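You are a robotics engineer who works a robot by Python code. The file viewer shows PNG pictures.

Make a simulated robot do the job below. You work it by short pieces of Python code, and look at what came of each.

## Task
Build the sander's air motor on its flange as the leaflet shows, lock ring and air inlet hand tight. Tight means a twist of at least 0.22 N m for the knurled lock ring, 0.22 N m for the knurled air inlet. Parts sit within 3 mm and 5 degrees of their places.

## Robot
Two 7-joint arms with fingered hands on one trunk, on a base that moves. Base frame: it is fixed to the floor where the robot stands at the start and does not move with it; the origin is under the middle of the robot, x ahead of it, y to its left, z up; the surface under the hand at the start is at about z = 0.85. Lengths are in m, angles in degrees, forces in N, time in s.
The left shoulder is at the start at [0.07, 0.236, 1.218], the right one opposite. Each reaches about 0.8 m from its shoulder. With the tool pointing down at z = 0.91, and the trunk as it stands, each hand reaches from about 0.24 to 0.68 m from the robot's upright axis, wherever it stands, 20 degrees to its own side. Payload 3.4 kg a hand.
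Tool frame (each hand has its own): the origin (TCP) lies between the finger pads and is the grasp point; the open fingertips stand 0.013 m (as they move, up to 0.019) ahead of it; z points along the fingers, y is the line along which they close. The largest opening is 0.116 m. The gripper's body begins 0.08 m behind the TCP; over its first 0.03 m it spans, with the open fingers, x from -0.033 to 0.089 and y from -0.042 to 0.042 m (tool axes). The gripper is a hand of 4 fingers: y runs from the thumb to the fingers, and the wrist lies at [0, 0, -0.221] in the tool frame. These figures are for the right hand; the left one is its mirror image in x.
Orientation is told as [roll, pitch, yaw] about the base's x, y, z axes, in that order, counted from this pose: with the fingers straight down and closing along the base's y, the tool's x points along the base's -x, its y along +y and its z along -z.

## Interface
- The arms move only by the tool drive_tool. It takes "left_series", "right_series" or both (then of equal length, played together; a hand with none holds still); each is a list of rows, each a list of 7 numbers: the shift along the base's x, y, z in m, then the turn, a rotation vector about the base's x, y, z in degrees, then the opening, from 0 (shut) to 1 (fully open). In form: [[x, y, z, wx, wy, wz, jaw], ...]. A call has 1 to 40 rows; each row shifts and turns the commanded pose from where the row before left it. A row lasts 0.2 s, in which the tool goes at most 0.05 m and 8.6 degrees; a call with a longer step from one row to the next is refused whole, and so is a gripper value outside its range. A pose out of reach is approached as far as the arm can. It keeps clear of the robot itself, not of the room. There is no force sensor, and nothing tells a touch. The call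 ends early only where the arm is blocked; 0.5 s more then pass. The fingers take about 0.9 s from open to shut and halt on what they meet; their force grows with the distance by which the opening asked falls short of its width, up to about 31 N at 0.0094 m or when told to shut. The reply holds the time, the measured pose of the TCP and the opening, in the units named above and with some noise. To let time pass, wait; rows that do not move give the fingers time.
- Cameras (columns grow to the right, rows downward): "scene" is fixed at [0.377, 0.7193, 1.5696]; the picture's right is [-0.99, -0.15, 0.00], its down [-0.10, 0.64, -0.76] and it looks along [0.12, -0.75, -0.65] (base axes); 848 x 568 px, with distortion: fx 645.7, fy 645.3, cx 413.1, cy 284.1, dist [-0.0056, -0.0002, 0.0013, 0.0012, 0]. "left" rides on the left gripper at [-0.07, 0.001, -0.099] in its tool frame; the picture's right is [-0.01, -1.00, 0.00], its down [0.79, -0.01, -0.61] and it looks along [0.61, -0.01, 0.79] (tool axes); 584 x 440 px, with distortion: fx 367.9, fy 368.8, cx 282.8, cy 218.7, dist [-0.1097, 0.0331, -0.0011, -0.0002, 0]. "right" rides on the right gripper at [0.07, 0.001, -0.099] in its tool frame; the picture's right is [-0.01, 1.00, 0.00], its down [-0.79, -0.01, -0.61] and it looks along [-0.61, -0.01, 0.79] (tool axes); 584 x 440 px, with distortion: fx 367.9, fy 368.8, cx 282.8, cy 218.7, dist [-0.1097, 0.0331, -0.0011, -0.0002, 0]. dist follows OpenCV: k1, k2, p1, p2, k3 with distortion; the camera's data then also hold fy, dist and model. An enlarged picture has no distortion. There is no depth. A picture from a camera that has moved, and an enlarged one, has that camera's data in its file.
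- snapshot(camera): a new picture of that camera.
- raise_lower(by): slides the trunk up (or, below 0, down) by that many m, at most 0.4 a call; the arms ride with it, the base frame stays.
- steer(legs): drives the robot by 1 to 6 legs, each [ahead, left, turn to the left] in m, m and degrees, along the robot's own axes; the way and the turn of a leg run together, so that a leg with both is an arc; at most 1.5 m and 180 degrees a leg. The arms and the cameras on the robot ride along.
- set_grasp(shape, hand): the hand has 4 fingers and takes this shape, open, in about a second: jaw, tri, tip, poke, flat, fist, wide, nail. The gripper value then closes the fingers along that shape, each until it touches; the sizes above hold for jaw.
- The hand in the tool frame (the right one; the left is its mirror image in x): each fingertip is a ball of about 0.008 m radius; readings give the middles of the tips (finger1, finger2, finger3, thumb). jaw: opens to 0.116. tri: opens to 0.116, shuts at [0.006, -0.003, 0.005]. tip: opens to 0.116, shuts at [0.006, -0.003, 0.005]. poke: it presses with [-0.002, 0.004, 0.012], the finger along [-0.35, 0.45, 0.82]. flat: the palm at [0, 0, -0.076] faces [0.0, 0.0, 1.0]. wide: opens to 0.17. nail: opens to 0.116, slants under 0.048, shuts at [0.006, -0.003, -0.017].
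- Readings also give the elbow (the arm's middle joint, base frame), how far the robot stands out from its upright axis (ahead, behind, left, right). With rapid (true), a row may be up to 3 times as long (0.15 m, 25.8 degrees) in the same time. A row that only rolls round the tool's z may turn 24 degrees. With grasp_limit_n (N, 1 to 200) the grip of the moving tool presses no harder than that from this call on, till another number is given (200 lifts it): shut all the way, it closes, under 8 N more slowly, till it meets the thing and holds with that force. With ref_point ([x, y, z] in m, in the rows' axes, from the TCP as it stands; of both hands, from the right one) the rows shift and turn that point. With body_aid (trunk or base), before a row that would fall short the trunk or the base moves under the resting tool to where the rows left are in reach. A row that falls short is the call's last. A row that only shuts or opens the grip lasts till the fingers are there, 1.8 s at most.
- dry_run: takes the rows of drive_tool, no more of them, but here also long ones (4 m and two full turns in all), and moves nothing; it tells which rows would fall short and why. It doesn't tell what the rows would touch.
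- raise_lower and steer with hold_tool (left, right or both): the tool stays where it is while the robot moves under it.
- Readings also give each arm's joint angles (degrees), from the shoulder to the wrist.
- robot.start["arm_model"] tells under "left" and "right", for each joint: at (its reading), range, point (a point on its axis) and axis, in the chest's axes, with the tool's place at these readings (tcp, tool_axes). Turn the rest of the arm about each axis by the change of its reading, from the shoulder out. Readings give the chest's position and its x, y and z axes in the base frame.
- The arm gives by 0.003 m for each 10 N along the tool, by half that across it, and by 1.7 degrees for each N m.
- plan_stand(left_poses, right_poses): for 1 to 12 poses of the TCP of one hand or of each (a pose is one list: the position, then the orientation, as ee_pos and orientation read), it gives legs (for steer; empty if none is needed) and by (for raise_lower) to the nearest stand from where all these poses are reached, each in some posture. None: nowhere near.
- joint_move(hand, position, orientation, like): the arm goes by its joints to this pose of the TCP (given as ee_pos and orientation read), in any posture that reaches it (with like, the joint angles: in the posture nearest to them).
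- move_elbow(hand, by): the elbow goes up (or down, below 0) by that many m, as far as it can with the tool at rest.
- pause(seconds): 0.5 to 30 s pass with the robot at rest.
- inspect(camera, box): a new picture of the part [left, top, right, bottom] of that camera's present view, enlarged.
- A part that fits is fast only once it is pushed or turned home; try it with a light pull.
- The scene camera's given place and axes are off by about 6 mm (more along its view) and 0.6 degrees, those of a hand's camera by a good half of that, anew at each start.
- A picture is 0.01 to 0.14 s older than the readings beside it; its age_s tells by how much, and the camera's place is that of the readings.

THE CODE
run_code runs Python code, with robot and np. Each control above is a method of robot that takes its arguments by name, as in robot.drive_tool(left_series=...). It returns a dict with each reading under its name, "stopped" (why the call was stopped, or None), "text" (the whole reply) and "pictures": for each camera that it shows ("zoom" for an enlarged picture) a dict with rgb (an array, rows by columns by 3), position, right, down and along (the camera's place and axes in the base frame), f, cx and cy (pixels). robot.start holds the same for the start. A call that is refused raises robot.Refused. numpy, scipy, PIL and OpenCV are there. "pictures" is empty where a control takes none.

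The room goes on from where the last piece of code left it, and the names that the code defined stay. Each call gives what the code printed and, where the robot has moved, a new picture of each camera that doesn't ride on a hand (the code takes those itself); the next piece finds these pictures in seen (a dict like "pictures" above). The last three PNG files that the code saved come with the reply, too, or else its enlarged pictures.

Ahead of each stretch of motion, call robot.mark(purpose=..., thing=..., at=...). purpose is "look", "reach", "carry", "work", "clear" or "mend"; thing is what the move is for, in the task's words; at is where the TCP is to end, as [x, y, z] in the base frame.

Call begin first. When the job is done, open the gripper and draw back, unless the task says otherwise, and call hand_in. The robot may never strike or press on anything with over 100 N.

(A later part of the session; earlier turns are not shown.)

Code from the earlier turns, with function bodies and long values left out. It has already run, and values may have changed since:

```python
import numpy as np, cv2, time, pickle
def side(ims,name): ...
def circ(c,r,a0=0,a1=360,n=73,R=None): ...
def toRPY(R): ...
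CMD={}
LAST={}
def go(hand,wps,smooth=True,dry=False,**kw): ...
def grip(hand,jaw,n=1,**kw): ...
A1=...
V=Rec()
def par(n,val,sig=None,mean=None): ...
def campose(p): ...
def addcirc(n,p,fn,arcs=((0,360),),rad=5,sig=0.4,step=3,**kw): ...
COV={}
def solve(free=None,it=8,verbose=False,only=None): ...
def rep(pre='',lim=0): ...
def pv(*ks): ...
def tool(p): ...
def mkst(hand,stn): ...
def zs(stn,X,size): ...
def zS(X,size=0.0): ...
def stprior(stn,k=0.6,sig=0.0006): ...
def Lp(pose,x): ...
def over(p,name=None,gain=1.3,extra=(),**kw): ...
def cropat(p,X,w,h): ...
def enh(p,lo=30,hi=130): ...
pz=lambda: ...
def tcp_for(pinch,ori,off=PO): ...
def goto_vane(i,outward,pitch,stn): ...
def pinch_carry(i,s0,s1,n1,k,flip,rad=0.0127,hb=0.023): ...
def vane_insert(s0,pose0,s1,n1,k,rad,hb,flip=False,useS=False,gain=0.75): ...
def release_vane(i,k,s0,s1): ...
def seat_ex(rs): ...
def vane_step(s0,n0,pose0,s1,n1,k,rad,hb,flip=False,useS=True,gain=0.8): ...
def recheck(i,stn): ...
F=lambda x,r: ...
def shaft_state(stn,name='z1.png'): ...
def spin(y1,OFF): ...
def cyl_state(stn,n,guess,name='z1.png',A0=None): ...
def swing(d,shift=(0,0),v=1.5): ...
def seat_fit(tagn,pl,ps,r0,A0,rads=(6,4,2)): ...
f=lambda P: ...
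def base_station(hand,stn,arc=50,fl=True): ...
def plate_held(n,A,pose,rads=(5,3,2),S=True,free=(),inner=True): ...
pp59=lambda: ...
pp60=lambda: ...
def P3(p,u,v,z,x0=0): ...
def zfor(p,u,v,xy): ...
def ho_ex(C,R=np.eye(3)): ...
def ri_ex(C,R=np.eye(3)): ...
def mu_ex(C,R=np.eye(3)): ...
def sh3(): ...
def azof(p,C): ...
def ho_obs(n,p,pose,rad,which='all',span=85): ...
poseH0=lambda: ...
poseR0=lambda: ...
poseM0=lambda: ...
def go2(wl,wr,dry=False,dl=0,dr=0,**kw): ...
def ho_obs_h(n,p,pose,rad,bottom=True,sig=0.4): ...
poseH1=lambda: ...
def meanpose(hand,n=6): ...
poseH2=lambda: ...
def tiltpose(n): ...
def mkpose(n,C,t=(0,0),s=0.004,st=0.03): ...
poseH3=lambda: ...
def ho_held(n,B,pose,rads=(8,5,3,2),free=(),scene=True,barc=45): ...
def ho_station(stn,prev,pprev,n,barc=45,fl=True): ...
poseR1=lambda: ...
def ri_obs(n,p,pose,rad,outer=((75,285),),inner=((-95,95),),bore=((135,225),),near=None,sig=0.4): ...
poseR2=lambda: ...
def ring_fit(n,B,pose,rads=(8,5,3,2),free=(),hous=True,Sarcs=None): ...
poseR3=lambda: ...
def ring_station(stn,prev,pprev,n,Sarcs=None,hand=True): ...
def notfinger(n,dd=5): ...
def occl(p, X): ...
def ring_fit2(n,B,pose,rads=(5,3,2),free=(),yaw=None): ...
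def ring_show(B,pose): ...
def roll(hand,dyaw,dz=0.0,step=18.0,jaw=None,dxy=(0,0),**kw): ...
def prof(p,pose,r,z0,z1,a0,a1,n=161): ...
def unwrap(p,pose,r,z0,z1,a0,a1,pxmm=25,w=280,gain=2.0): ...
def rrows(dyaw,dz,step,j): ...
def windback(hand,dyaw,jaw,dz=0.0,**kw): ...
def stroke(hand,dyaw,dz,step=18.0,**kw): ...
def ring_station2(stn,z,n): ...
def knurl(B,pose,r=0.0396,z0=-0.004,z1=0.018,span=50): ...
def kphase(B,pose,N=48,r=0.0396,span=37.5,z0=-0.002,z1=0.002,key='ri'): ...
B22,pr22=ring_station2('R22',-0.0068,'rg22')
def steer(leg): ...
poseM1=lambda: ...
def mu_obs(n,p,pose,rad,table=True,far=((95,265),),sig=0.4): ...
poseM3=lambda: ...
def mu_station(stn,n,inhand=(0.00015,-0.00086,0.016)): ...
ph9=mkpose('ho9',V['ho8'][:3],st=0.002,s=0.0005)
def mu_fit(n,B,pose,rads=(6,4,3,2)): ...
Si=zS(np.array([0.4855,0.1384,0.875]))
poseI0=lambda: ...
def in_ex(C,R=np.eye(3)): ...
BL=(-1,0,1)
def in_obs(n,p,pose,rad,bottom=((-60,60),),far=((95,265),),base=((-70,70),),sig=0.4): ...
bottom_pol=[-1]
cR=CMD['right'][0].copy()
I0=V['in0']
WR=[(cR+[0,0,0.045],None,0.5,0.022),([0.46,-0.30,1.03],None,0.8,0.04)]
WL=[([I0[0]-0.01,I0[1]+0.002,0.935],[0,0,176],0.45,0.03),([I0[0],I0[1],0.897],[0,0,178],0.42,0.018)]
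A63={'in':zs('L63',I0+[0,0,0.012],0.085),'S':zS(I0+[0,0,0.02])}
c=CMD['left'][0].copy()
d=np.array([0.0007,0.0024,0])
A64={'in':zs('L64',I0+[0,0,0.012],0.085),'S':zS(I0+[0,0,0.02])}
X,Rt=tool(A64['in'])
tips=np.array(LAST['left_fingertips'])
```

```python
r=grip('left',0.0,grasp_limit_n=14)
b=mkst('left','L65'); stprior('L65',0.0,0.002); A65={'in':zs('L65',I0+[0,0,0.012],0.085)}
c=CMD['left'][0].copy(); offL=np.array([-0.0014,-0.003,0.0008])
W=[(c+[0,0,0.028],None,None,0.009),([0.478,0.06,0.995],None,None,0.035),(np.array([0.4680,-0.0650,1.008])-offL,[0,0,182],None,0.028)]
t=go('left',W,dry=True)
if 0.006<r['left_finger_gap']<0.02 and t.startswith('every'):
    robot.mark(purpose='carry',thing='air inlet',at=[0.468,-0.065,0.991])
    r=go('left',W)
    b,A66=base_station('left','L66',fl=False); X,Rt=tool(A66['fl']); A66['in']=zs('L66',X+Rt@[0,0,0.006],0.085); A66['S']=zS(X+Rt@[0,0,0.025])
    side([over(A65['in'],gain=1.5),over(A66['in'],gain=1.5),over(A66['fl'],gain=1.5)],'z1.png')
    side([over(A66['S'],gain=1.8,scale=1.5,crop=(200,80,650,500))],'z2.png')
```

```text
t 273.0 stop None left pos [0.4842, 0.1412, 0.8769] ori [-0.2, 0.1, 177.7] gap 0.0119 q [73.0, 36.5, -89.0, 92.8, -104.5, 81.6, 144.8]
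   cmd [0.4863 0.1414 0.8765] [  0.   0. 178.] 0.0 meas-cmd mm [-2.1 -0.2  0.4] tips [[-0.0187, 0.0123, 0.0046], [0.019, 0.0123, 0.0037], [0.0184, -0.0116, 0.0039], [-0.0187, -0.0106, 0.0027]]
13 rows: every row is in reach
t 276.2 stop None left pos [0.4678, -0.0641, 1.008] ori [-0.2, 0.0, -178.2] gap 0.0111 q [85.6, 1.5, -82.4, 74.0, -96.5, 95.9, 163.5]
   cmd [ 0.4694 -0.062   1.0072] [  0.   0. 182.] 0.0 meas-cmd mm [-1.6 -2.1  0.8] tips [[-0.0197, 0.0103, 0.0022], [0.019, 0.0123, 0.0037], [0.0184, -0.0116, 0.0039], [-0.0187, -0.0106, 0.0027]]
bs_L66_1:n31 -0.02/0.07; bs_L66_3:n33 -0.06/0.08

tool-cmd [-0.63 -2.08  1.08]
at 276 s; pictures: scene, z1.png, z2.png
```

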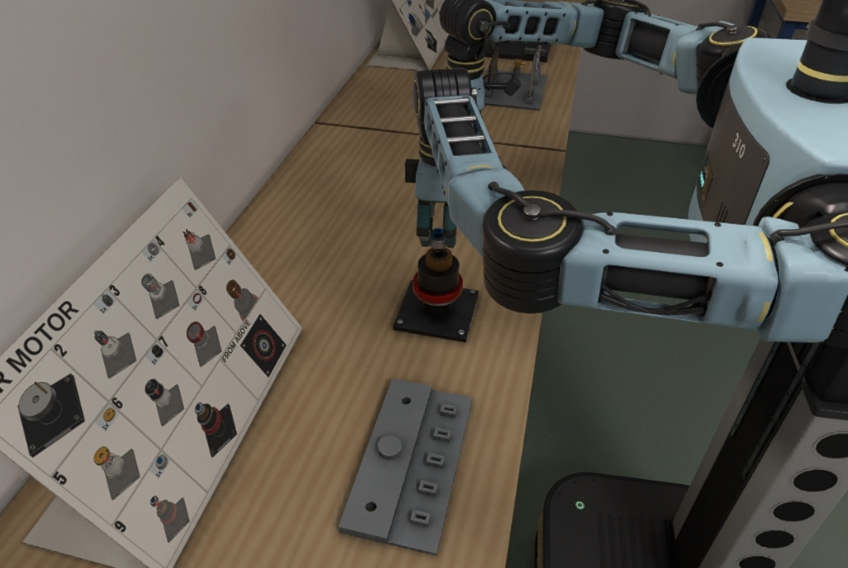

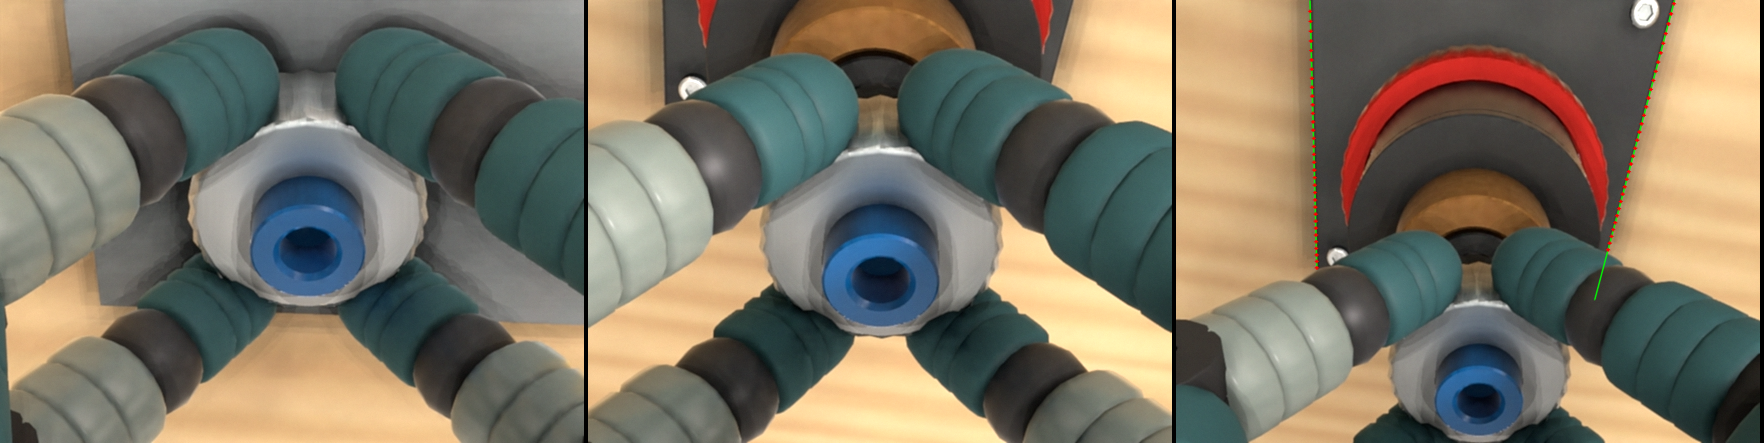

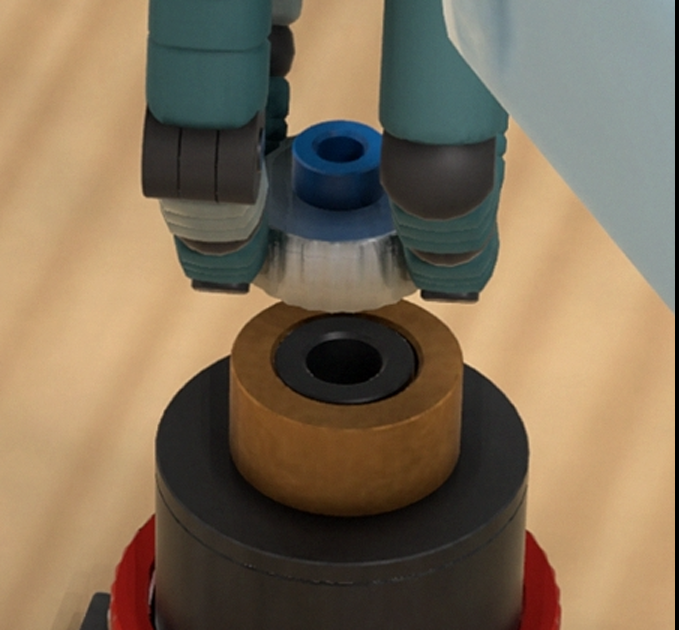

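```python
par('inK',[0.0177,-0.0008],[0.0003,0.0003])
def in_fit(n,A,pose,stn,rads=(10,6,3,2),scene=True,free=(),sfar=((150,215),),sbase=((-50,35),),sbot=((-35,35),)):
    p=A['fl']; az=azof(p,V['fl'])
    for rad in(5,3,2):
        addcirc('ri'+stn+'_i',p,lambda:(Lp(pr22,[0,0,V['riL'][1]]),V['riL'][0],pr22()[1]),arcs=((az-50,az+50),),rad=rad,pol=1,ch=(1,-0.9,-0.3),step=2,thr=2)
        solve(free=['st_'+stn])
    for rad in rads:
        in_obs(n+'_H',A['in'],pose,rad,bottom=None)
        if scene:
            p=A['S']; az=azof(p,pose()[0]); Aa=lambda a:tuple((az+x,az+y) for x,y in a); F=lambda hi,di:(lambda:(Lp(pose,[0,0,V['inH'][hi]]),V['inD'][di],pose()[1]))
            addcirc(n+'_St',p,F(1,1),arcs=Aa(sfar),rad=min(rad,5),pol=-1,ch=BL,step=5,thr=2)
            addcirc(n+'_Sf',p,F(0,1),arcs=Aa(sbase),rad=min(rad,5),pol=-1,ch=BL,step=5,thr=1.5,sig=0.6)
            addcirc(n+'_Si',p,F(1,2),arcs=Aa(((-70,70),)),rad=min(rad,3),pol=1,ch=BL,step=8,thr=1.5,sig=0.8)
            if sbot: addcirc(n+'_Sb',p,lambda:(Lp(pose,[0,0,V['inK'][1]]),V['inK'][0],pose()[1]),arcs=Aa(sbot),rad=min(rad,5),pol=-1,ch=(0,0.3,1),step=2,thr=1.5,sig=1.0)
        solve(free=[n]+list(free))
    rep(n+'_'); X,Rt=tool(A['in']); C,R=pose()
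    print('knob bottom - neck top',np.round((Lp(pose,[0,0,-0.0008])-Lp(ph9,[0,0,0.062]))*1e3,2),'tilt',np.round(np.degrees(V[n][3:5]),2),'sd',np.round(COV[n]*1e3,2),'in tool',np.round(Rt.T@(C-X)*1e3,2),'tool-cmd',np.round((X-CMD['left'][0])*1e3,2),'rpy',np.round(toRPY(Rt),2))
X,Rt=tool(A66['in']); pi66=mkpose('in66',X+Rt@[0,0,0.0135],st=0.02,s=0.002)
in_fit('in66',A66,pi66,'L66')
par('in65',I0,[0.003]*3); pi65=lambda:(V['in65'],np.eye(3))
for rad in(8,4,2): in_obs('in65_H',A65['in'],pi65,rad,bottom=None); solve(free=['in65'])
X,Rt=tool(A65['in']); print('at tray, in tool',Rt.T@(V['in65']-X)*1e3)
def in_show(A,pose):
    ex=[circ(Lp(pose,[0,0,h]),r_,R=pose()[1]) for h,r_ in((0.013,0.0177),(0.0142,0.0163))]
    side([over(A['in'],gain=1.5,scale=1.3,extra=ex),over(A['S'],gain=1.8,crop=cropat(A['S'],pose()[0],280,260),scale=2.4,extra=[circ(Lp(ph9,[0,0,0.062]),r_) for r_ in(0.012,0.0063)])],'z1.png')
in_show(A66,pi66)
```

```text
in66_H_t:n34 -0.28/0.31; in66_H_f:n6 -0.23/0.23; in66_H_tn:n20 +0.11/0.13; in66_St:n13 +0.01/0.34; in66_Si:n17 +0.19/0.79; in66_Sb:n6 +0.00/1.37; in66_H_i:n17 -0.56/0.56
knob bottom - neck top [ 1.    0.95 22.91] tilt [0.62 1.26] sd [0.11 0.13 0.06 6.55 4.74] in tool [-0.66 -0.26 12.54] tool-cmd [ 0.08 -2.29  1.05] rpy [  -0.15    0.08 -178.16]
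at tray, in tool [ 0.2953  0.1896 13.7877]
at 276 s; pictures: z1.png
```

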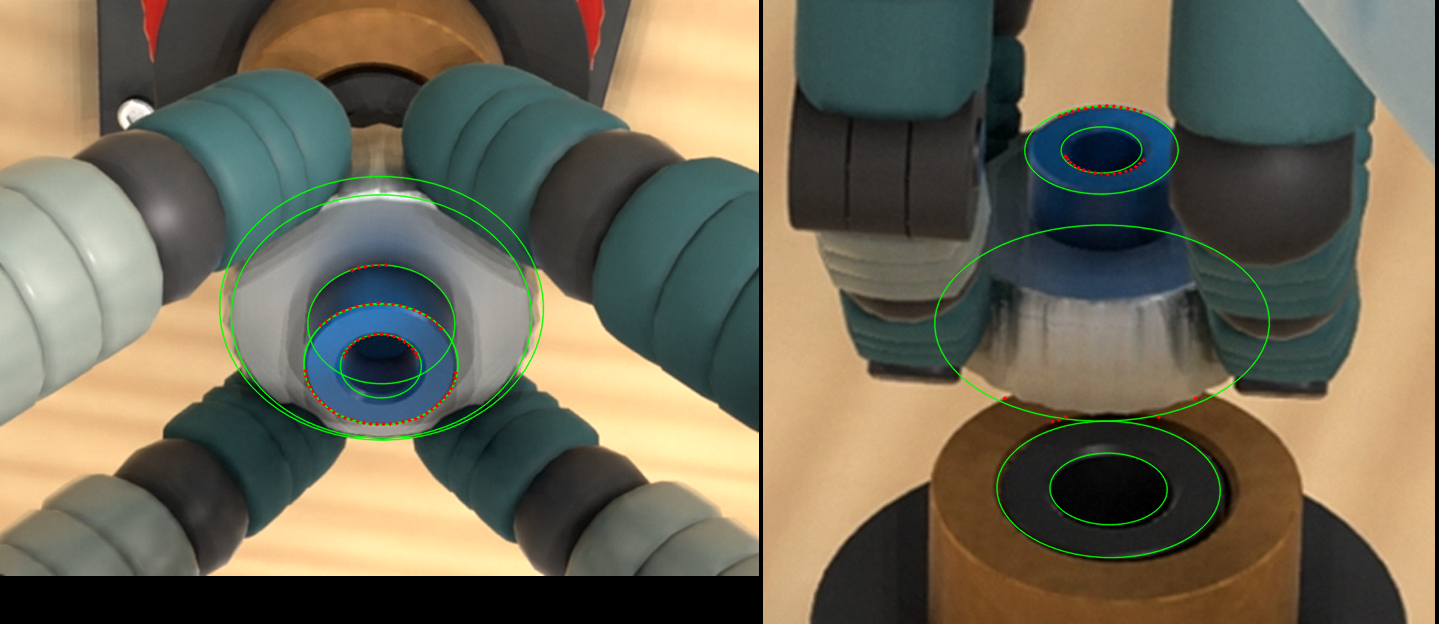

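```python
par('inT',[0.0163],[0.001]); par('inC',[0.0176,0.0128],[0.0005,0.0005]); par('inK',[0.0173,-0.0005],[0.0005,0.0005])
def in_obs2(n,p,pose,rad,held=True):
    C,R=pose(); o,_=campose(p); v=R.T@(o-C); az=np.degrees(np.arctan2(v[1],v[0])); A=lambda a:tuple((az+x,az+y) for x,y in a)
    F=lambda hi,di:(lambda:(Lp(pose,[0,0,V['inH'][hi]]),V['inD'][di],pose()[1]))
    addcirc(n+'_t',p,F(1,1),arcs=A(((95,265),)),rad=rad,pol=-1,ch=BL,step=5,thr=2)
    addcirc(n+'_f',p,F(0,1),arcs=A(((-65,65),)),rad=rad,pol=1,ch=(1,0.7,0),step=5,thr=1.5)
    addcirc(n+'_tn',p,F(1,1),arcs=A(((-60,60),)),rad=min(rad,4),pol=-1,ch=(0,1,1),step=5,thr=1.5,sig=0.6)
    addcirc(n+'_i',p,F(1,2),arcs=A(((-70,70),)),rad=min(rad,4),pol=1,ch=BL,step=8,thr=1.5,sig=0.8)
    addcirc(n+'_k',p,lambda:(Lp(pose,[0,0,V['inK'][1]]),V['inK'][0],pose()[1]),arcs=A(((-9,9),)),rad=min(rad,4),pol=-1,step=1,thr=1,sig=1.0)
def in_fit(n,A,pose,stn,rads=(8,5,3,2),scene=True,free=(),sfar=((150,215),),sbase=((-55,35),),sbot=((-32,32),)):
    p=A['fl']; az=azof(p,V['fl'])
    for rad in(5,3,2):
        addcirc('ri'+stn+'_i',p,lambda:(Lp(pr22,[0,0,V['riL'][1]]),V['riL'][0],pr22()[1]),arcs=((az-50,az+50),),rad=rad,pol=1,ch=(1,-0.9,-0.3),step=2,thr=2)
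        solve(free=['st_'+stn])
    for rad in rads:
        in_obs2(n+'_H',A['in'],pose,rad)
        if scene:
            p=A['S']; az=azof(p,pose()[0]); Aa=lambda a:tuple((az+x,az+y) for x,y in a); F=lambda hi,di:(lambda:(Lp(pose,[0,0,V['inH'][hi]]),V['inD'][di],pose()[1]))
            addcirc(n+'_St',p,F(1,1),arcs=Aa(sfar),rad=min(rad,5),pol=-1,ch=BL,step=5,thr=2)
            addcirc(n+'_Sf',p,F(0,1),arcs=Aa(sbase),rad=min(rad,5),pol=1,ch=(1,0.7,0),step=5,thr=1.5,sig=0.5)
            addcirc(n+'_Si',p,F(1,2),arcs=Aa(((-70,70),)),rad=min(rad,3),pol=1,ch=BL,step=8,thr=1.5,sig=0.8)
            if sbot: addcirc(n+'_Sb',p,lambda:(Lp(pose,[0,0,V['inK'][1]]),V['inK'][0],pose()[1]),arcs=Aa(sbot),rad=min(rad,5),pol=-1,ch=(0,0.5,1),step=2,thr=1.5,sig=0.8)
        solve(free=[n]+list(free))
    rep(n+'_'); X,Rt=tool(A['in']); C,R=pose()
    print('knob bottom - neck top',np.round((Lp(pose,[0,0,-0.0008])-Lp(ph9,[0,0,0.062]))*1e3,2),'tilt',np.round(np.degrees(V[n][3:5]),2),'sd',np.round(COV[n]*1e3,2),'in tool',np.round(Rt.T@(C-X)*1e3,2),'tool-cmd',np.round((X-CMD['left'][0])*1e3,2),'rpy',np.round(toRPY(Rt),2))
for rad in(4,2):
    in_obs2('inL64',A64['in'],poseI0,rad); in_obs2('inL63',A63['in'],poseI0,rad); in_obs2('in65_H',A65['in'],pi65,rad); solve(free=['inK','in65','st_L63','st_L64'],only=['inL6','in65'])
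pv('inK'); rep('inL6'); rep('in65')
X,Rt=tool(A65['in']); print('at tray, in tool',Rt.T@(V['in65']-X)*1e3)
in_fit('in66',A66,pi66,'L66',free=['inK']); pv('inK'); in_show(A66,pi66)
# the same view at the tray and here, in the camera's own axes
def warp_to(p,q):
    K=lambda a:np.array([[a['f'],0,a['cx']],[0,a['f'],a['cy']],[0,0,1]]); return K,None
f65=A65['in']; print(f65['f'],A66['in']['f'])
```

```text
inK [16.55 -0.56] +- [0.2  0.44]
inL63_t:n34 -0.01/0.15; inL63_f:n26 +0.50/0.50; inL63_tn:n20 -0.26/0.27; inL63_i:n17 -0.98/0.98; inL64_t:n34 -0.22/0.24; inL64_f:n26 +0.23/0.23; inL64_tn:n22 -0.33/0.33; inL64_i:n17 -0.97/0.97; inL64_k:n17 +0.31/0.60; inL63_k:n15 -1.06/1.06
in65_H_t:n34 -0.28/0.28; in65_H_f:n26 +0.16/0.16; in65_H_tn:n20 -0.51/0.51; in65_H_i:n17 -1.02/1.02; in65_H_k:n17 +0.70/0.70
at tray, in tool [-0.1715  0.1878 13.2098]
in66_H_t:n34 -0.01/0.18; in66_H_f:n26 +0.00/0.15; in66_H_tn:n20 -0.18/0.27; in66_St:n13 -0.06/0.26; in66_Si:n17 -0.29/0.75; in66_Sb:n32 +0.07/0.31; in66_H_i:n17 -0.53/0.53; in66_H_k:n18 +0.19/0.58; in66_Sf:n18 +0.41/0.57
knob bottom - neck top [ 1.06  0.74 22.86] tilt [0.   1.08] sd [0.08 0.11 0.04 5.71 3.86] in tool [-0.52 -0.05 12.73] tool-cmd [-0.02 -2.28  1.19] rpy [  -0.15    0.13 -178.16]
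inK [16.51 -0.65] +- [0.09 0.17]
842.9 858.0
at 276 s; pictures: z1.png
```

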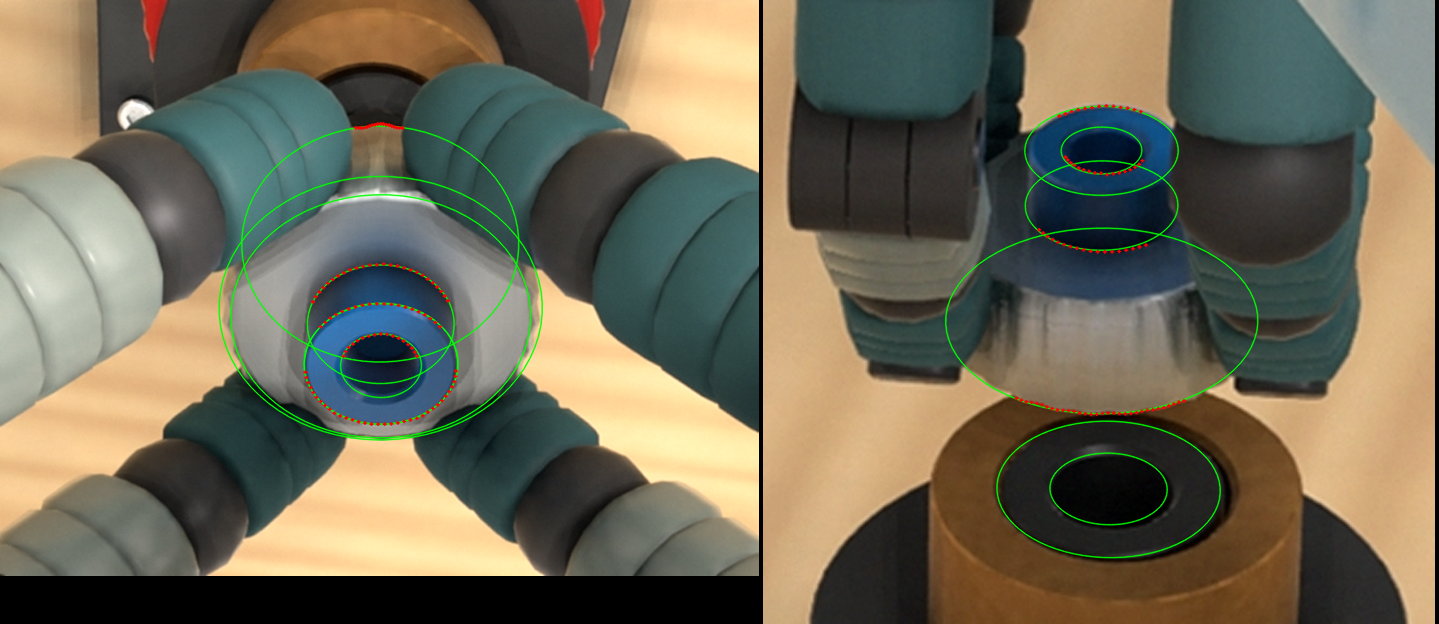

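```python
def in_station(stn,prev,pprev,n,**kw):
    b,A=base_station('left',stn,fl=False); Xp,Rp=tool(prev['in']); X,Rt=tool(A['fl']); A['in']=zs(stn,X+Rt@[0,0,0.006],0.085); C,R=pprev()
    C2=X+Rt@Rp.T@(C-Xp); a=Rt@Rp.T@R[:,2]; po=mkpose(n,C2,(-a[1],a[0]),st=0.012,s=0.002); A['S']=zS(C2); in_fit(n,A,po,stn,rads=(6,4,3,2),**kw); return A,po
c=CMD['left'][0].copy()
r=go('left',[(c+[-0.0008,-0.0005,-0.012],None,None,0.005)])
A67,pi67=in_station('L67',A66,pi66,'in67'); in_show(A67,pi67)
```

```text
t 277.9 stop None left pos [0.4662, -0.0646, 0.9958] ori [-0.2, 0.1, -178.2] gap 0.0101 q [84.5, 1.6, -83.3, 74.3, -97.3, 94.7, 163.7]
   cmd [ 0.4686 -0.0625  0.9952] [  0.   0. 182.] 0.0 meas-cmd mm [-2.4 -2.1  0.6] tips [[-0.0197, 0.0103, 0.0022], [0.019, 0.0123, 0.0037], [0.0184, -0.0116, 0.0039], [-0.0196, -0.0101, 0.0043]]
bs_L67_1:n30 -0.03/0.03; bs_L67_3:n32 -0.17/0.23

tool-cmd [-0.52 -2.2   1.02]
in67_H_t:n34 +0.00/0.24; in67_H_f:n26 -0.06/0.21; in67_H_tn:n17 +0.04/0.17; in67_H_i:n17 -0.74/0.74; in67_H_k:n18 +0.08/0.71; in67_St:n13 -0.22/0.30; in67_Sf:n18 +0.39/0.71; in67_Si:n17 +0.03/0.99; in67_Sb:n32 +0.17/0.47
knob bottom - neck top [ 0.31  0.26 10.48] tilt [-0.02  0.57] sd [0.07 0.1  0.04 5.37 3.33] in tool [-0.41 -0.2  12.93] tool-cmd [-0.05 -2.41  1.01] rpy [  -0.12   -0.02 -178.07]
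at 278 s; pictures: scene, z1.png
```

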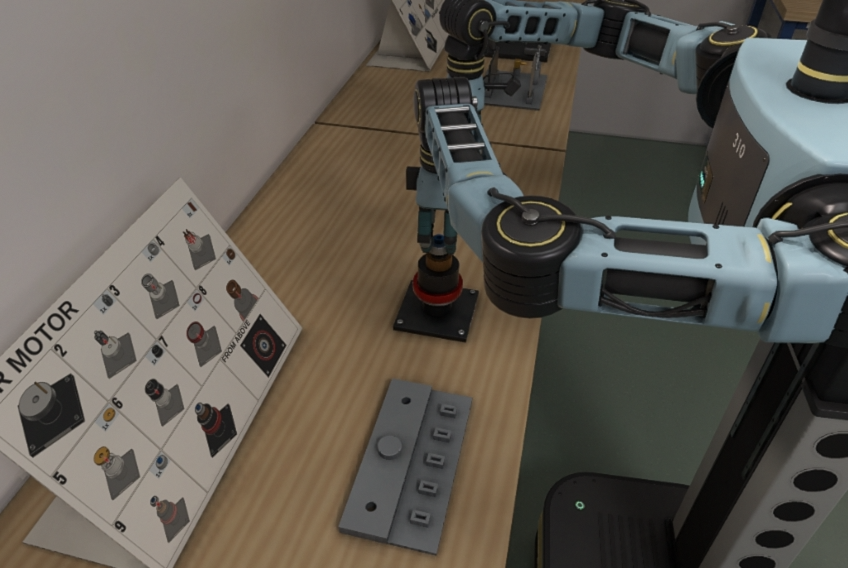

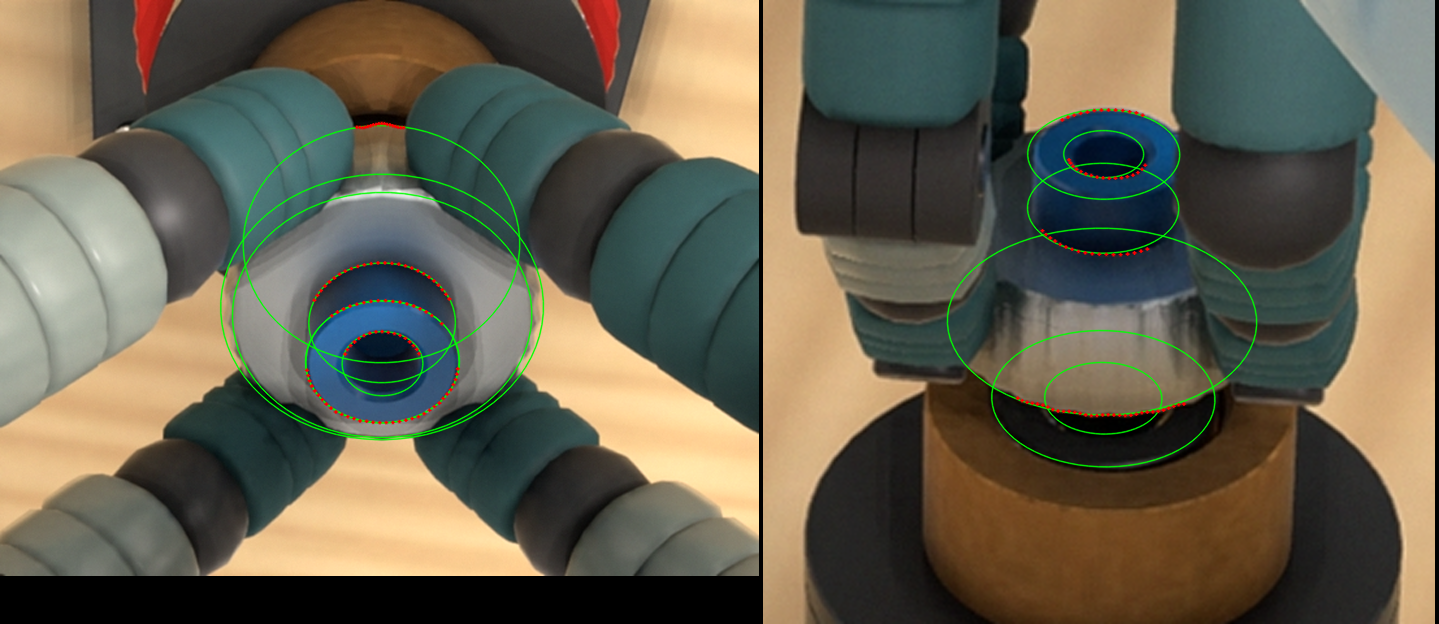

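```python
c=CMD['left'][0].copy()
r=go('left',[(c+[-0.0002,-0.0002,-0.0065],None,None,0.002)])
A68,pi68=in_station('L68',A67,pi67,'in68'); in_show(A68,pi68)
```

```text
t 279.7 stop None left pos [0.4666, -0.064, 0.9895] ori [-0.2, 0.0, -178.2] gap 0.01 q [83.9, 1.6, -83.8, 74.3, -97.7, 94.0, 163.7]
   cmd [ 0.4684 -0.0627  0.9887] [  0.   0. 182.] 0.0 meas-cmd mm [-1.8 -1.3  0.8] tips [[-0.0197, 0.0103, 0.0022], [0.019, 0.0123, 0.0037], [0.0184, -0.0116, 0.0039], [-0.0196, -0.0101, 0.0043]]
bs_L68_1:n30 -0.06/0.21; bs_L68_3:n31 -0.08/0.11

tool-cmd [-0.63 -2.46  0.6 ]
in68_H_t:n34 -0.21/0.25; in68_H_f:n26 -0.05/0.22; in68_H_tn:n18 -0.07/0.09; in68_H_i:n17 -0.76/0.76; in68_H_k:n18 -0.17/0.73; in68_St:n13 -0.10/0.25; in68_Sf:n18 +0.28/0.70; in68_Si:n17 +0.34/1.01; in68_Sb:n32 -0.15/0.47
knob bottom - neck top [-0.2  -0.09  3.63] tilt [-0.18  0.71] sd [0.07 0.1  0.04 5.26 3.31] in tool [-0.44 -0.21 12.82] tool-cmd [-0.31 -2.57  0.55] rpy [  -0.08   -0.05 -178.2 ]
at 280 s; pictures: scene, z1.png
```

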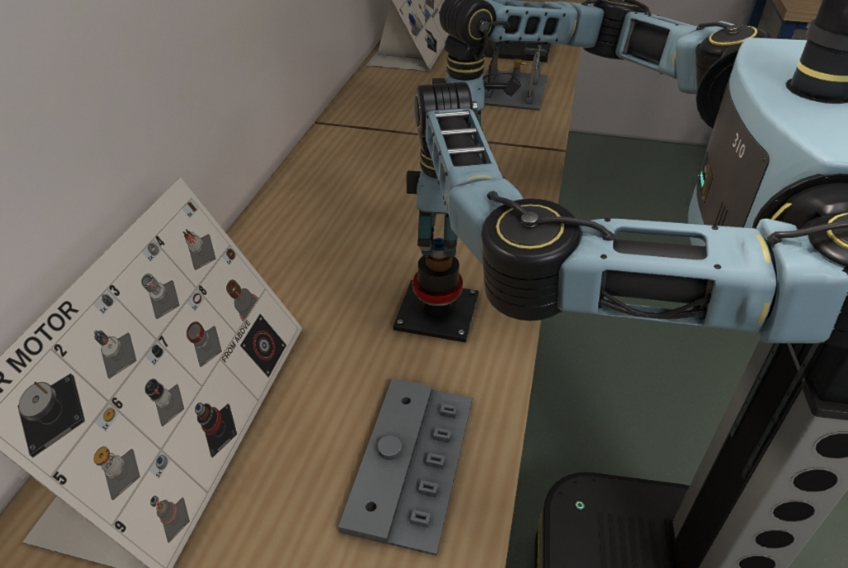

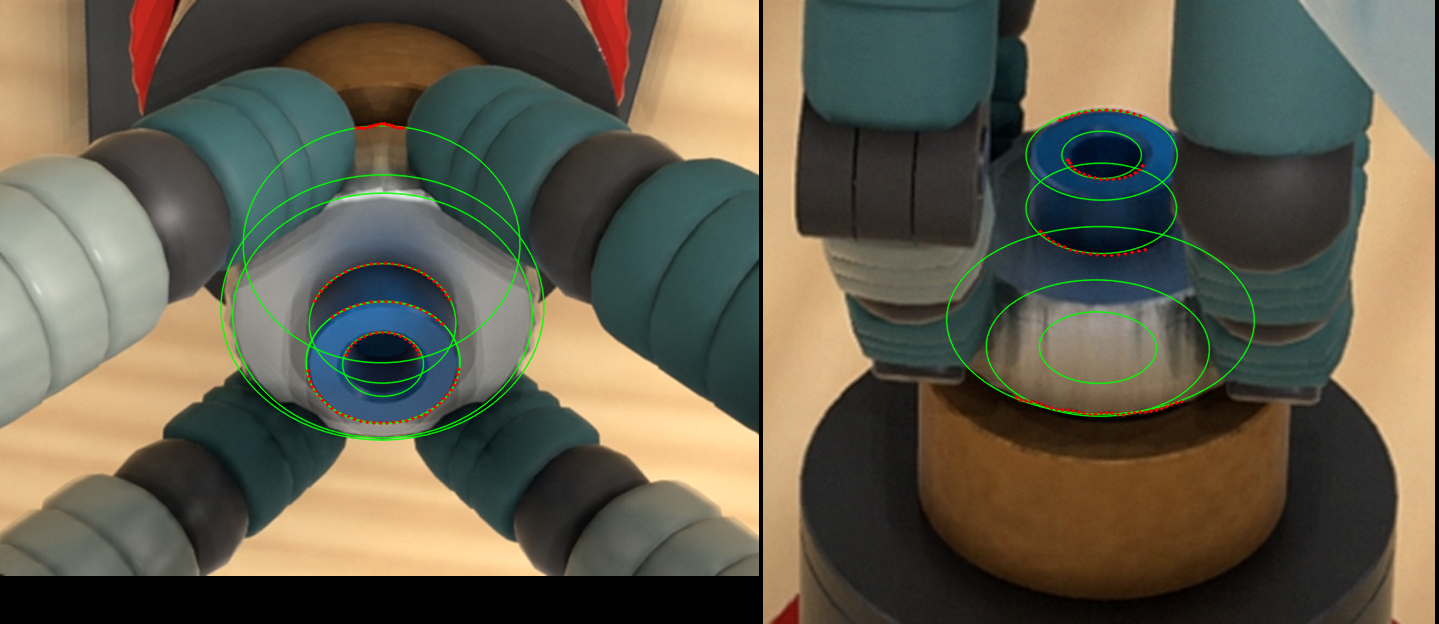

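```python
c=CMD['left'][0].copy()
r=go('left',[(c+[0.0001,0.0,-0.002],None,None,0.002)],smooth=False)
A69,pi69=in_station('L69',A68,pi68,'in69'); in_show(A69,pi69)
```

```text
t 280.8 stop None left pos [0.4666, -0.0639, 0.9892] ori [-0.1, 0.1, -178.2] gap 0.0101 q [83.9, 1.7, -83.8, 74.4, -97.7, 93.9, 163.7]
   cmd [ 0.4685 -0.0627  0.9867] [  0.   0. 182.] 0.0 meas-cmd mm [-1.9 -1.2  2.5] tips [[-0.0197, 0.0103, 0.0022], [0.019, 0.0123, 0.0037], [0.0184, -0.0116, 0.0039], [-0.0196, -0.0101, 0.0043]]
bs_L69_1:n30 -0.14/0.22; bs_L69_3:n31 -0.11/0.12

tool-cmd [-0.67 -2.4   2.2 ]
in69_H_t:n34 -0.24/0.28; in69_H_f:n26 -0.09/0.15; in69_H_tn:n21 -0.06/0.14; in69_H_i:n17 -0.70/0.70; in69_H_k:n18 -0.25/0.78; in69_St:n13 -0.07/0.24; in69_Sf:n17 +0.47/0.50; in69_Si:n16 +0.07/0.99; in69_Sb:n31 +0.04/0.36
knob bottom - neck top [-0.09 -0.15  3.52] tilt [-0.19  0.71] sd [0.07 0.1  0.04 5.29 3.42] in tool [-0.44 -0.1  12.55] tool-cmd [-0.32 -2.5   2.16] rpy [  -0.02   -0.01 -178.21]
at 281 s; pictures: scene, z1.png
```

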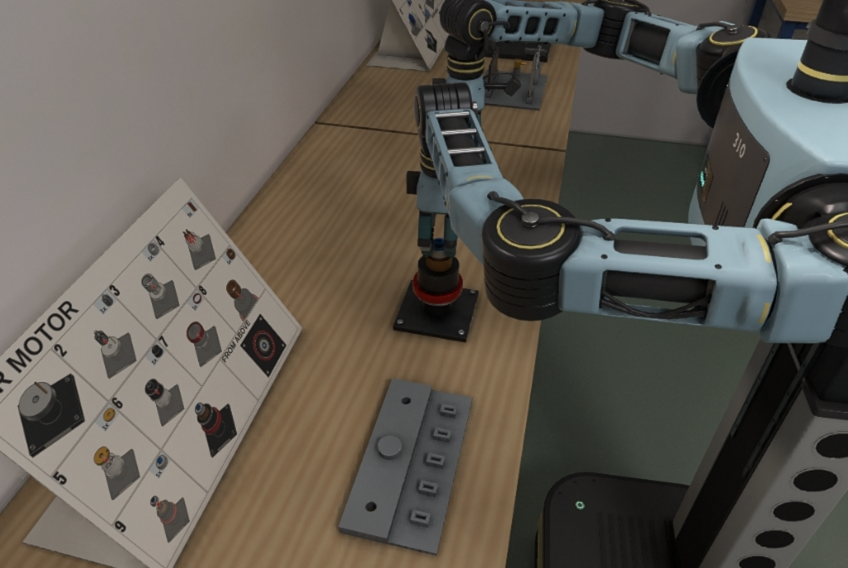

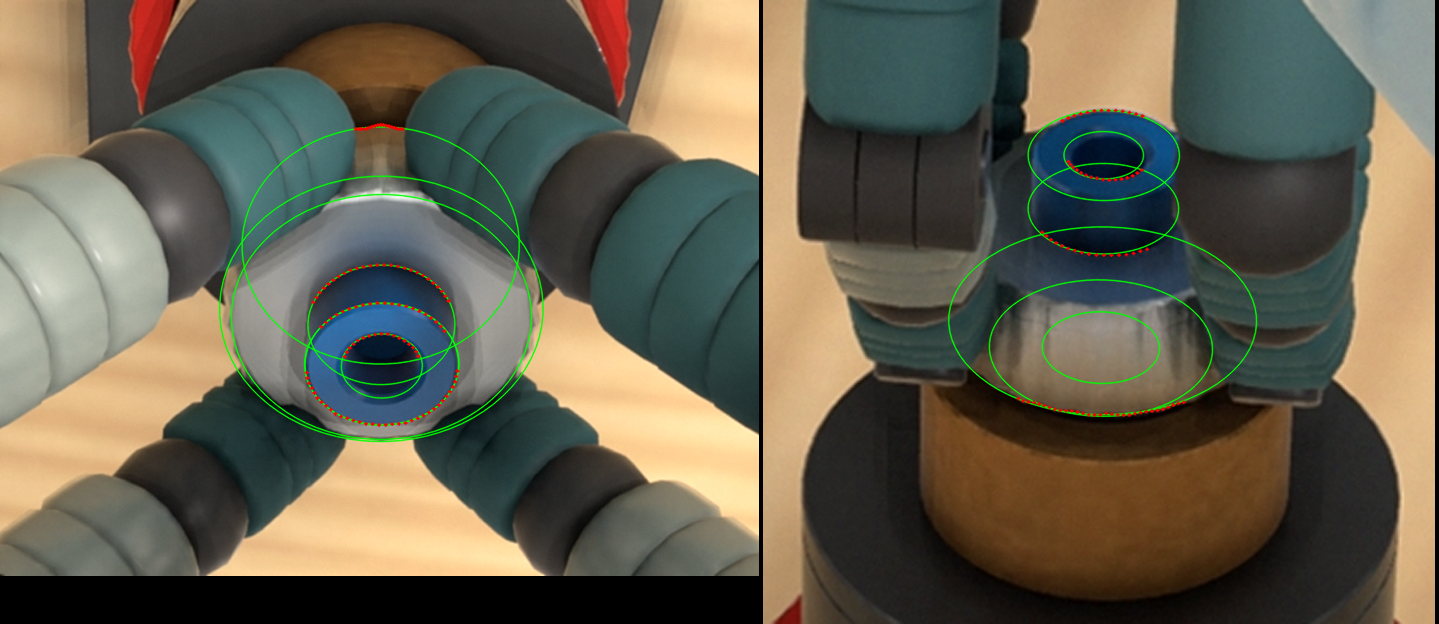

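```python
def ikphase(A,pose,N,key='in'):
    # knurl phase on the knob's side silhouettes and near rim, in the tool's frame
    p=A[key]; X,Rt=tool(p); a0=np.arctan2(-Rt[1,0],-Rt[0,0]); C,R=pose(); out=[]
    return unwrap(p,lambda:(Lp(pose,[0,0,0]),pose()[1]),0.0168,-0.003,0.017,np.degrees(a0)-22,np.degrees(a0)+22,pxmm=12,w=440,gain=1.3)
print(robot.dry_run(left_series=rrows(-322,-0.0007,16,0.0))['text'].split('\n')[0])
robot.mark(purpose='work',thing='air inlet',at=[0.468,-0.065,0.987])
r=roll('left',-322,dz=-0.0007,step=16)
def in_station2(stn,h,n,**kw):
    b,A=base_station('left',stn,fl=False); X,Rt=tool(A['fl']); A['in']=zs(stn,X+Rt@[0,0,0.006],0.085)
    po=mkpose(n,Lp(ph9,[0,0,0.062+0.0008+h]),(0,0),st=0.008,s=0.0015); A['S']=zS(po()[0]); in_fit(n,A,po,stn,rads=(8,5,3,2),**kw); return A,po
A70,pi70=in_station2('L70',0.0023,'in70'); in_show(A70,pi70)
side([ikphase(A69,pi69,0),ikphase(A70,pi70,0)],'z2.png')
```

```text
every row is in reach
t 285.8 stop None left pos [0.4654, -0.0648, 0.9876] ori [0.0, 0.0, -140.0] gap 0.0102 q [88.5, 1.8, -89.9, 74.1, -91.6, 89.5, -158.0]
   cmd [ 0.4685 -0.0627  0.986 ] [   0.    0. -140.] 0.0 meas-cmd mm [-3.1 -2.1  1.6] tips [[-0.0197, 0.0103, 0.0022], [0.0185, 0.0116, 0.0035], [0.0184, -0.0116, 0.0039], [-0.0196, -0.0101, 0.0043]]
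bs_L70_0:n13 -0.00/0.07; bs_L70_1:n13 -0.04/0.04; bs_L70_2:n23 -0.00/0.29; bs_L70_3:n23 -0.04/0.09

tool-cmd [-0.04 -2.41  1.58]
in70_H_t:n34 -0.03/0.09; in70_H_f:n26 +0.03/0.12; in70_H_tn:n19 -0.23/0.23; in70_H_i:n17 -0.51/0.75; in70_H_k:n18 +0.26/0.36; in70_Sf:n5 +0.16/1.00; in70_Sb:n23 -0.48/0.51; in70_St:n3 -0.23/0.23
knob bottom - neck top [ 0.04 -0.16  2.12] tilt [-0.15  0.39] sd [0.09 0.09 0.04 4.71 4.26] in tool [-0.32 -0.29 12.69] tool-cmd [-0.23 -2.45  1.6 ] rpy [   0.      0.15 -140.08]
at 286 s; pictures: scene, z1.png, z2.png
```

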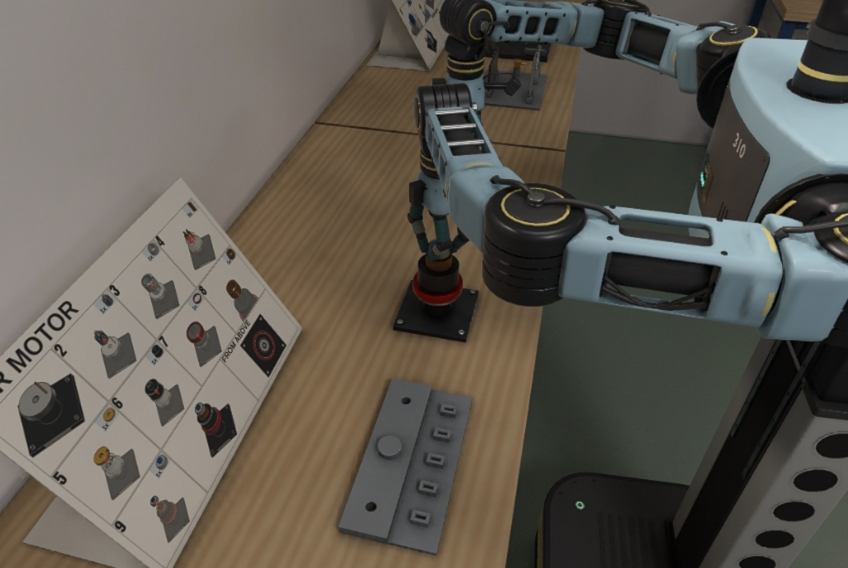

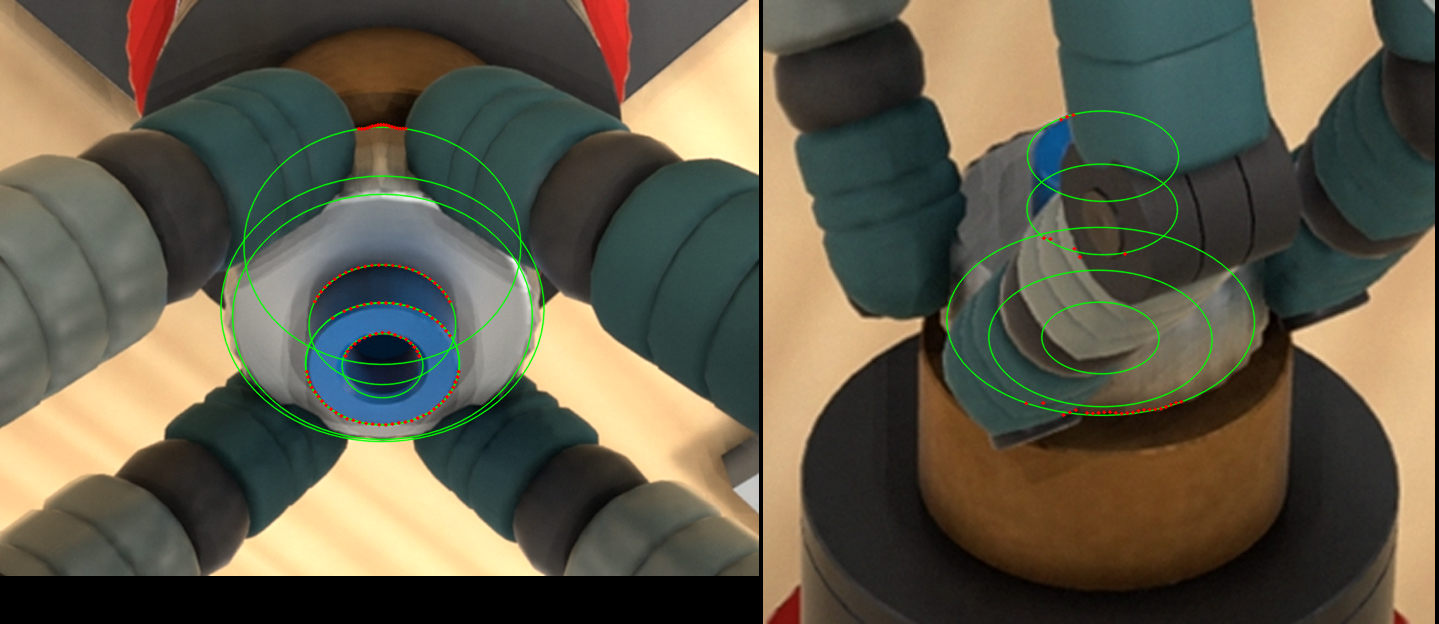

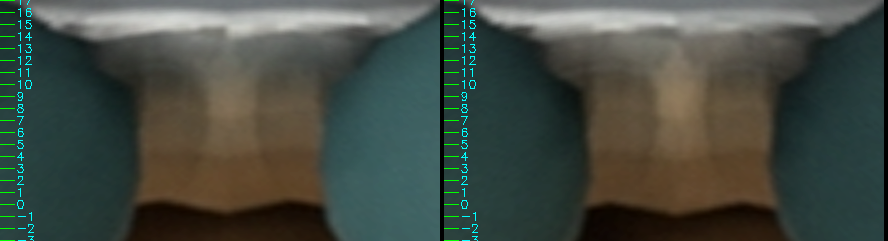

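```python
r=windback('left',322,0.30,dz=0.0015)
A71,pi71=in_station2('L71',0.0021,'in71'); k71=ikphase(A71,pi71,0)
r=stroke('left',-322,-0.00135,step=17,grasp_limit_n=14)
A72,pi72=in_station2('L72',0.0008,'in72',sbase=((0,2),),sfar=((230,250),),sbot=((0,35),)); in_show(A72,pi72)
side([ikphase(A70,pi70,0),k71,ikphase(A72,pi72,0)],'z2.png')
```

```text
t 290.7 stop None left pos [0.4669, -0.0637, 0.9883] ori [0.0, 0.2, -178.0] gap 0.0355 q [84.4, 1.8, -84.7, 74.4, -97.1, 93.2, 163.8]
   cmd [ 0.4685 -0.0627  0.9875] [  0.   0. 182.] 0.3 meas-cmd mm [-1.6 -1.   0.8] tips [[-0.0189, 0.0259, 0.0052], [0.0194, 0.0258, 0.0049], [0.0195, -0.025, 0.0045], [-0.0176, -0.0258, 0.005]]
bs_L71_1:n27 -0.03/0.03; bs_L71_3:n25 -0.13/0.14

tool-cmd [-0.38 -2.26  1.76]
in71_H_t:n34 -0.41/0.41; in71_H_f:n26 -0.08/0.22; in71_H_tn:n23 -0.27/0.27; in71_H_i:n17 -0.52/0.52; in71_H_k:n18 +0.00/0.58; in71_St:n13 -0.05/0.27; in71_Sf:n18 +0.45/0.54; in71_Si:n17 +0.35/0.86; in71_Sb:n32 -0.32/0.46
knob bottom - neck top [-0.04 -0.04  2.4 ] tilt [-0.13  0.5 ] sd [0.07 0.09 0.04 4.79 3.4 ] in tool [-0.95 -0.17 14.05] tool-cmd [ 0.18 -2.42  1.75] rpy [   0.09    0.25 -178.11]
t 296.1 stop None left pos [0.4684, -0.0644, 0.986] ori [0.2, 0.0, -140.1] gap 0.0118 q [88.6, 2.2, -90.2, 74.6, -91.6, 89.0, -157.9]
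   cmd [ 0.4685 -0.0627  0.9862] [   0.    0. -140.] 0.0 meas-cmd mm [-0.1 -1.7 -0.2] tips [[-0.0189, 0.0107, 0.0034], [0.0193, 0.0109, 0.0036], [0.0182, -0.0127, 0.0032], [-0.0191, -0.0116, 0.003]]
bs_L72_0:n14 -0.02/0.05; bs_L72_1:n14 +0.01/0.05; bs_L72_2:n23 +0.02/0.28; bs_L72_3:n23 -0.00/0.03

tool-cmd [ 0.6  -2.03  0.9 ]
in72_H_t:n34 +0.26/0.26; in72_H_f:n26 +0.07/0.30; in72_H_tn:n18 -0.00/0.06; in72_H_i:n17 -0.70/0.70; in72_H_k:n18 +0.57/1.08; in72_St:n4 -1.51/1.51; in72_Sb:n17 -0.63/0.63
knob bottom - neck top [-0.27  0.14  1.52] tilt [-0.19  1.04] sd [0.1  0.1  0.08 5.1  4.32] in tool [-0.94 -0.85 12.75] tool-cmd [ 0.29 -2.15  0.92] rpy [   0.18    0.1  -140.12]
at 296 s; pictures: scene, z1.png, z2.png
```

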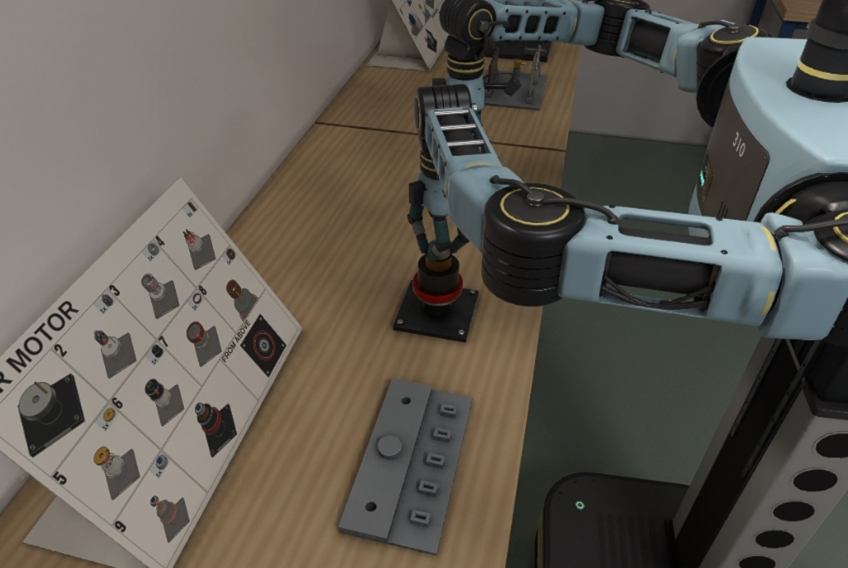

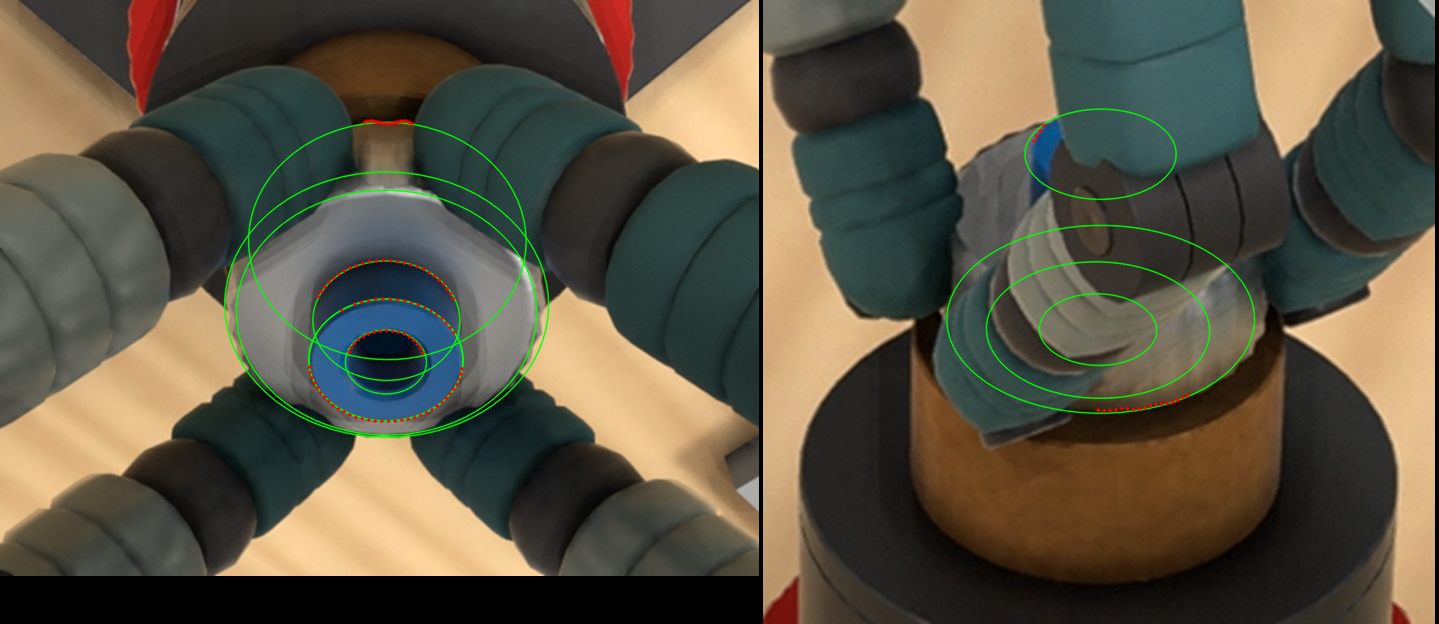

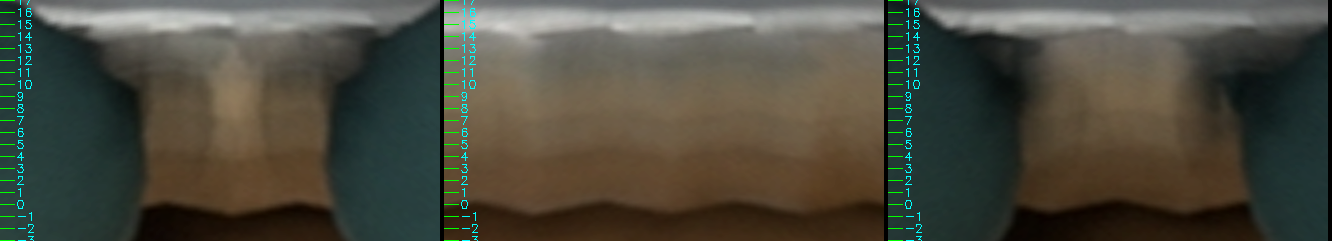

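```python
r=windback('left',324,0.30,dz=0.0006)
A73,pi73=in_station2('L73',0.0013,'in73'); k73=ikphase(A73,pi73,0)
in_show(A73,pi73); side([k71,ikphase(A72,pi72,0),k73],'z2.png')
```

```text
t 300.7 stop None left pos [0.465, -0.0642, 0.9873] ori [-0.2, 0.1, -176.2] gap 0.0355 q [83.1, 1.6, -84.0, 74.3, -98.5, 93.7, 165.6]
   cmd [ 0.4685 -0.0627  0.9868] [  0.   0. 184.] 0.3 meas-cmd mm [-3.5 -1.5  0.5] tips [[-0.0193, 0.0254, 0.0037], [0.0192, 0.0259, 0.0047], [0.0193, -0.0253, 0.0052], [-0.0195, -0.0265, 0.0049]]
bs_L73_1:n24 +0.00/0.02; bs_L73_3:n26 -0.11/0.18

tool-cmd [-0.91 -1.55  0.18]
in73_H_t:n34 -0.27/0.28; in73_H_f:n26 -0.03/0.20; in73_H_tn:n23 -0.35/0.35; in73_H_i:n17 -0.73/0.73; in73_H_k:n18 +0.00/0.84; in73_St:n13 -0.08/0.27; in73_Sf:n18 +0.27/0.86; in73_Si:n16 -0.03/0.99; in73_Sb:n32 -0.22/0.49
knob bottom - neck top [0.03 0.31 1.9 ] tilt [-0.25  0.62] sd [0.07 0.09 0.04 4.71 3.4 ] in tool [-0.28  0.27 12.22] tool-cmd [-0.38 -1.71  0.16] rpy [  -0.22    0.02 -176.21]
at 301 s; pictures: scene, z1.png, z2.png
```

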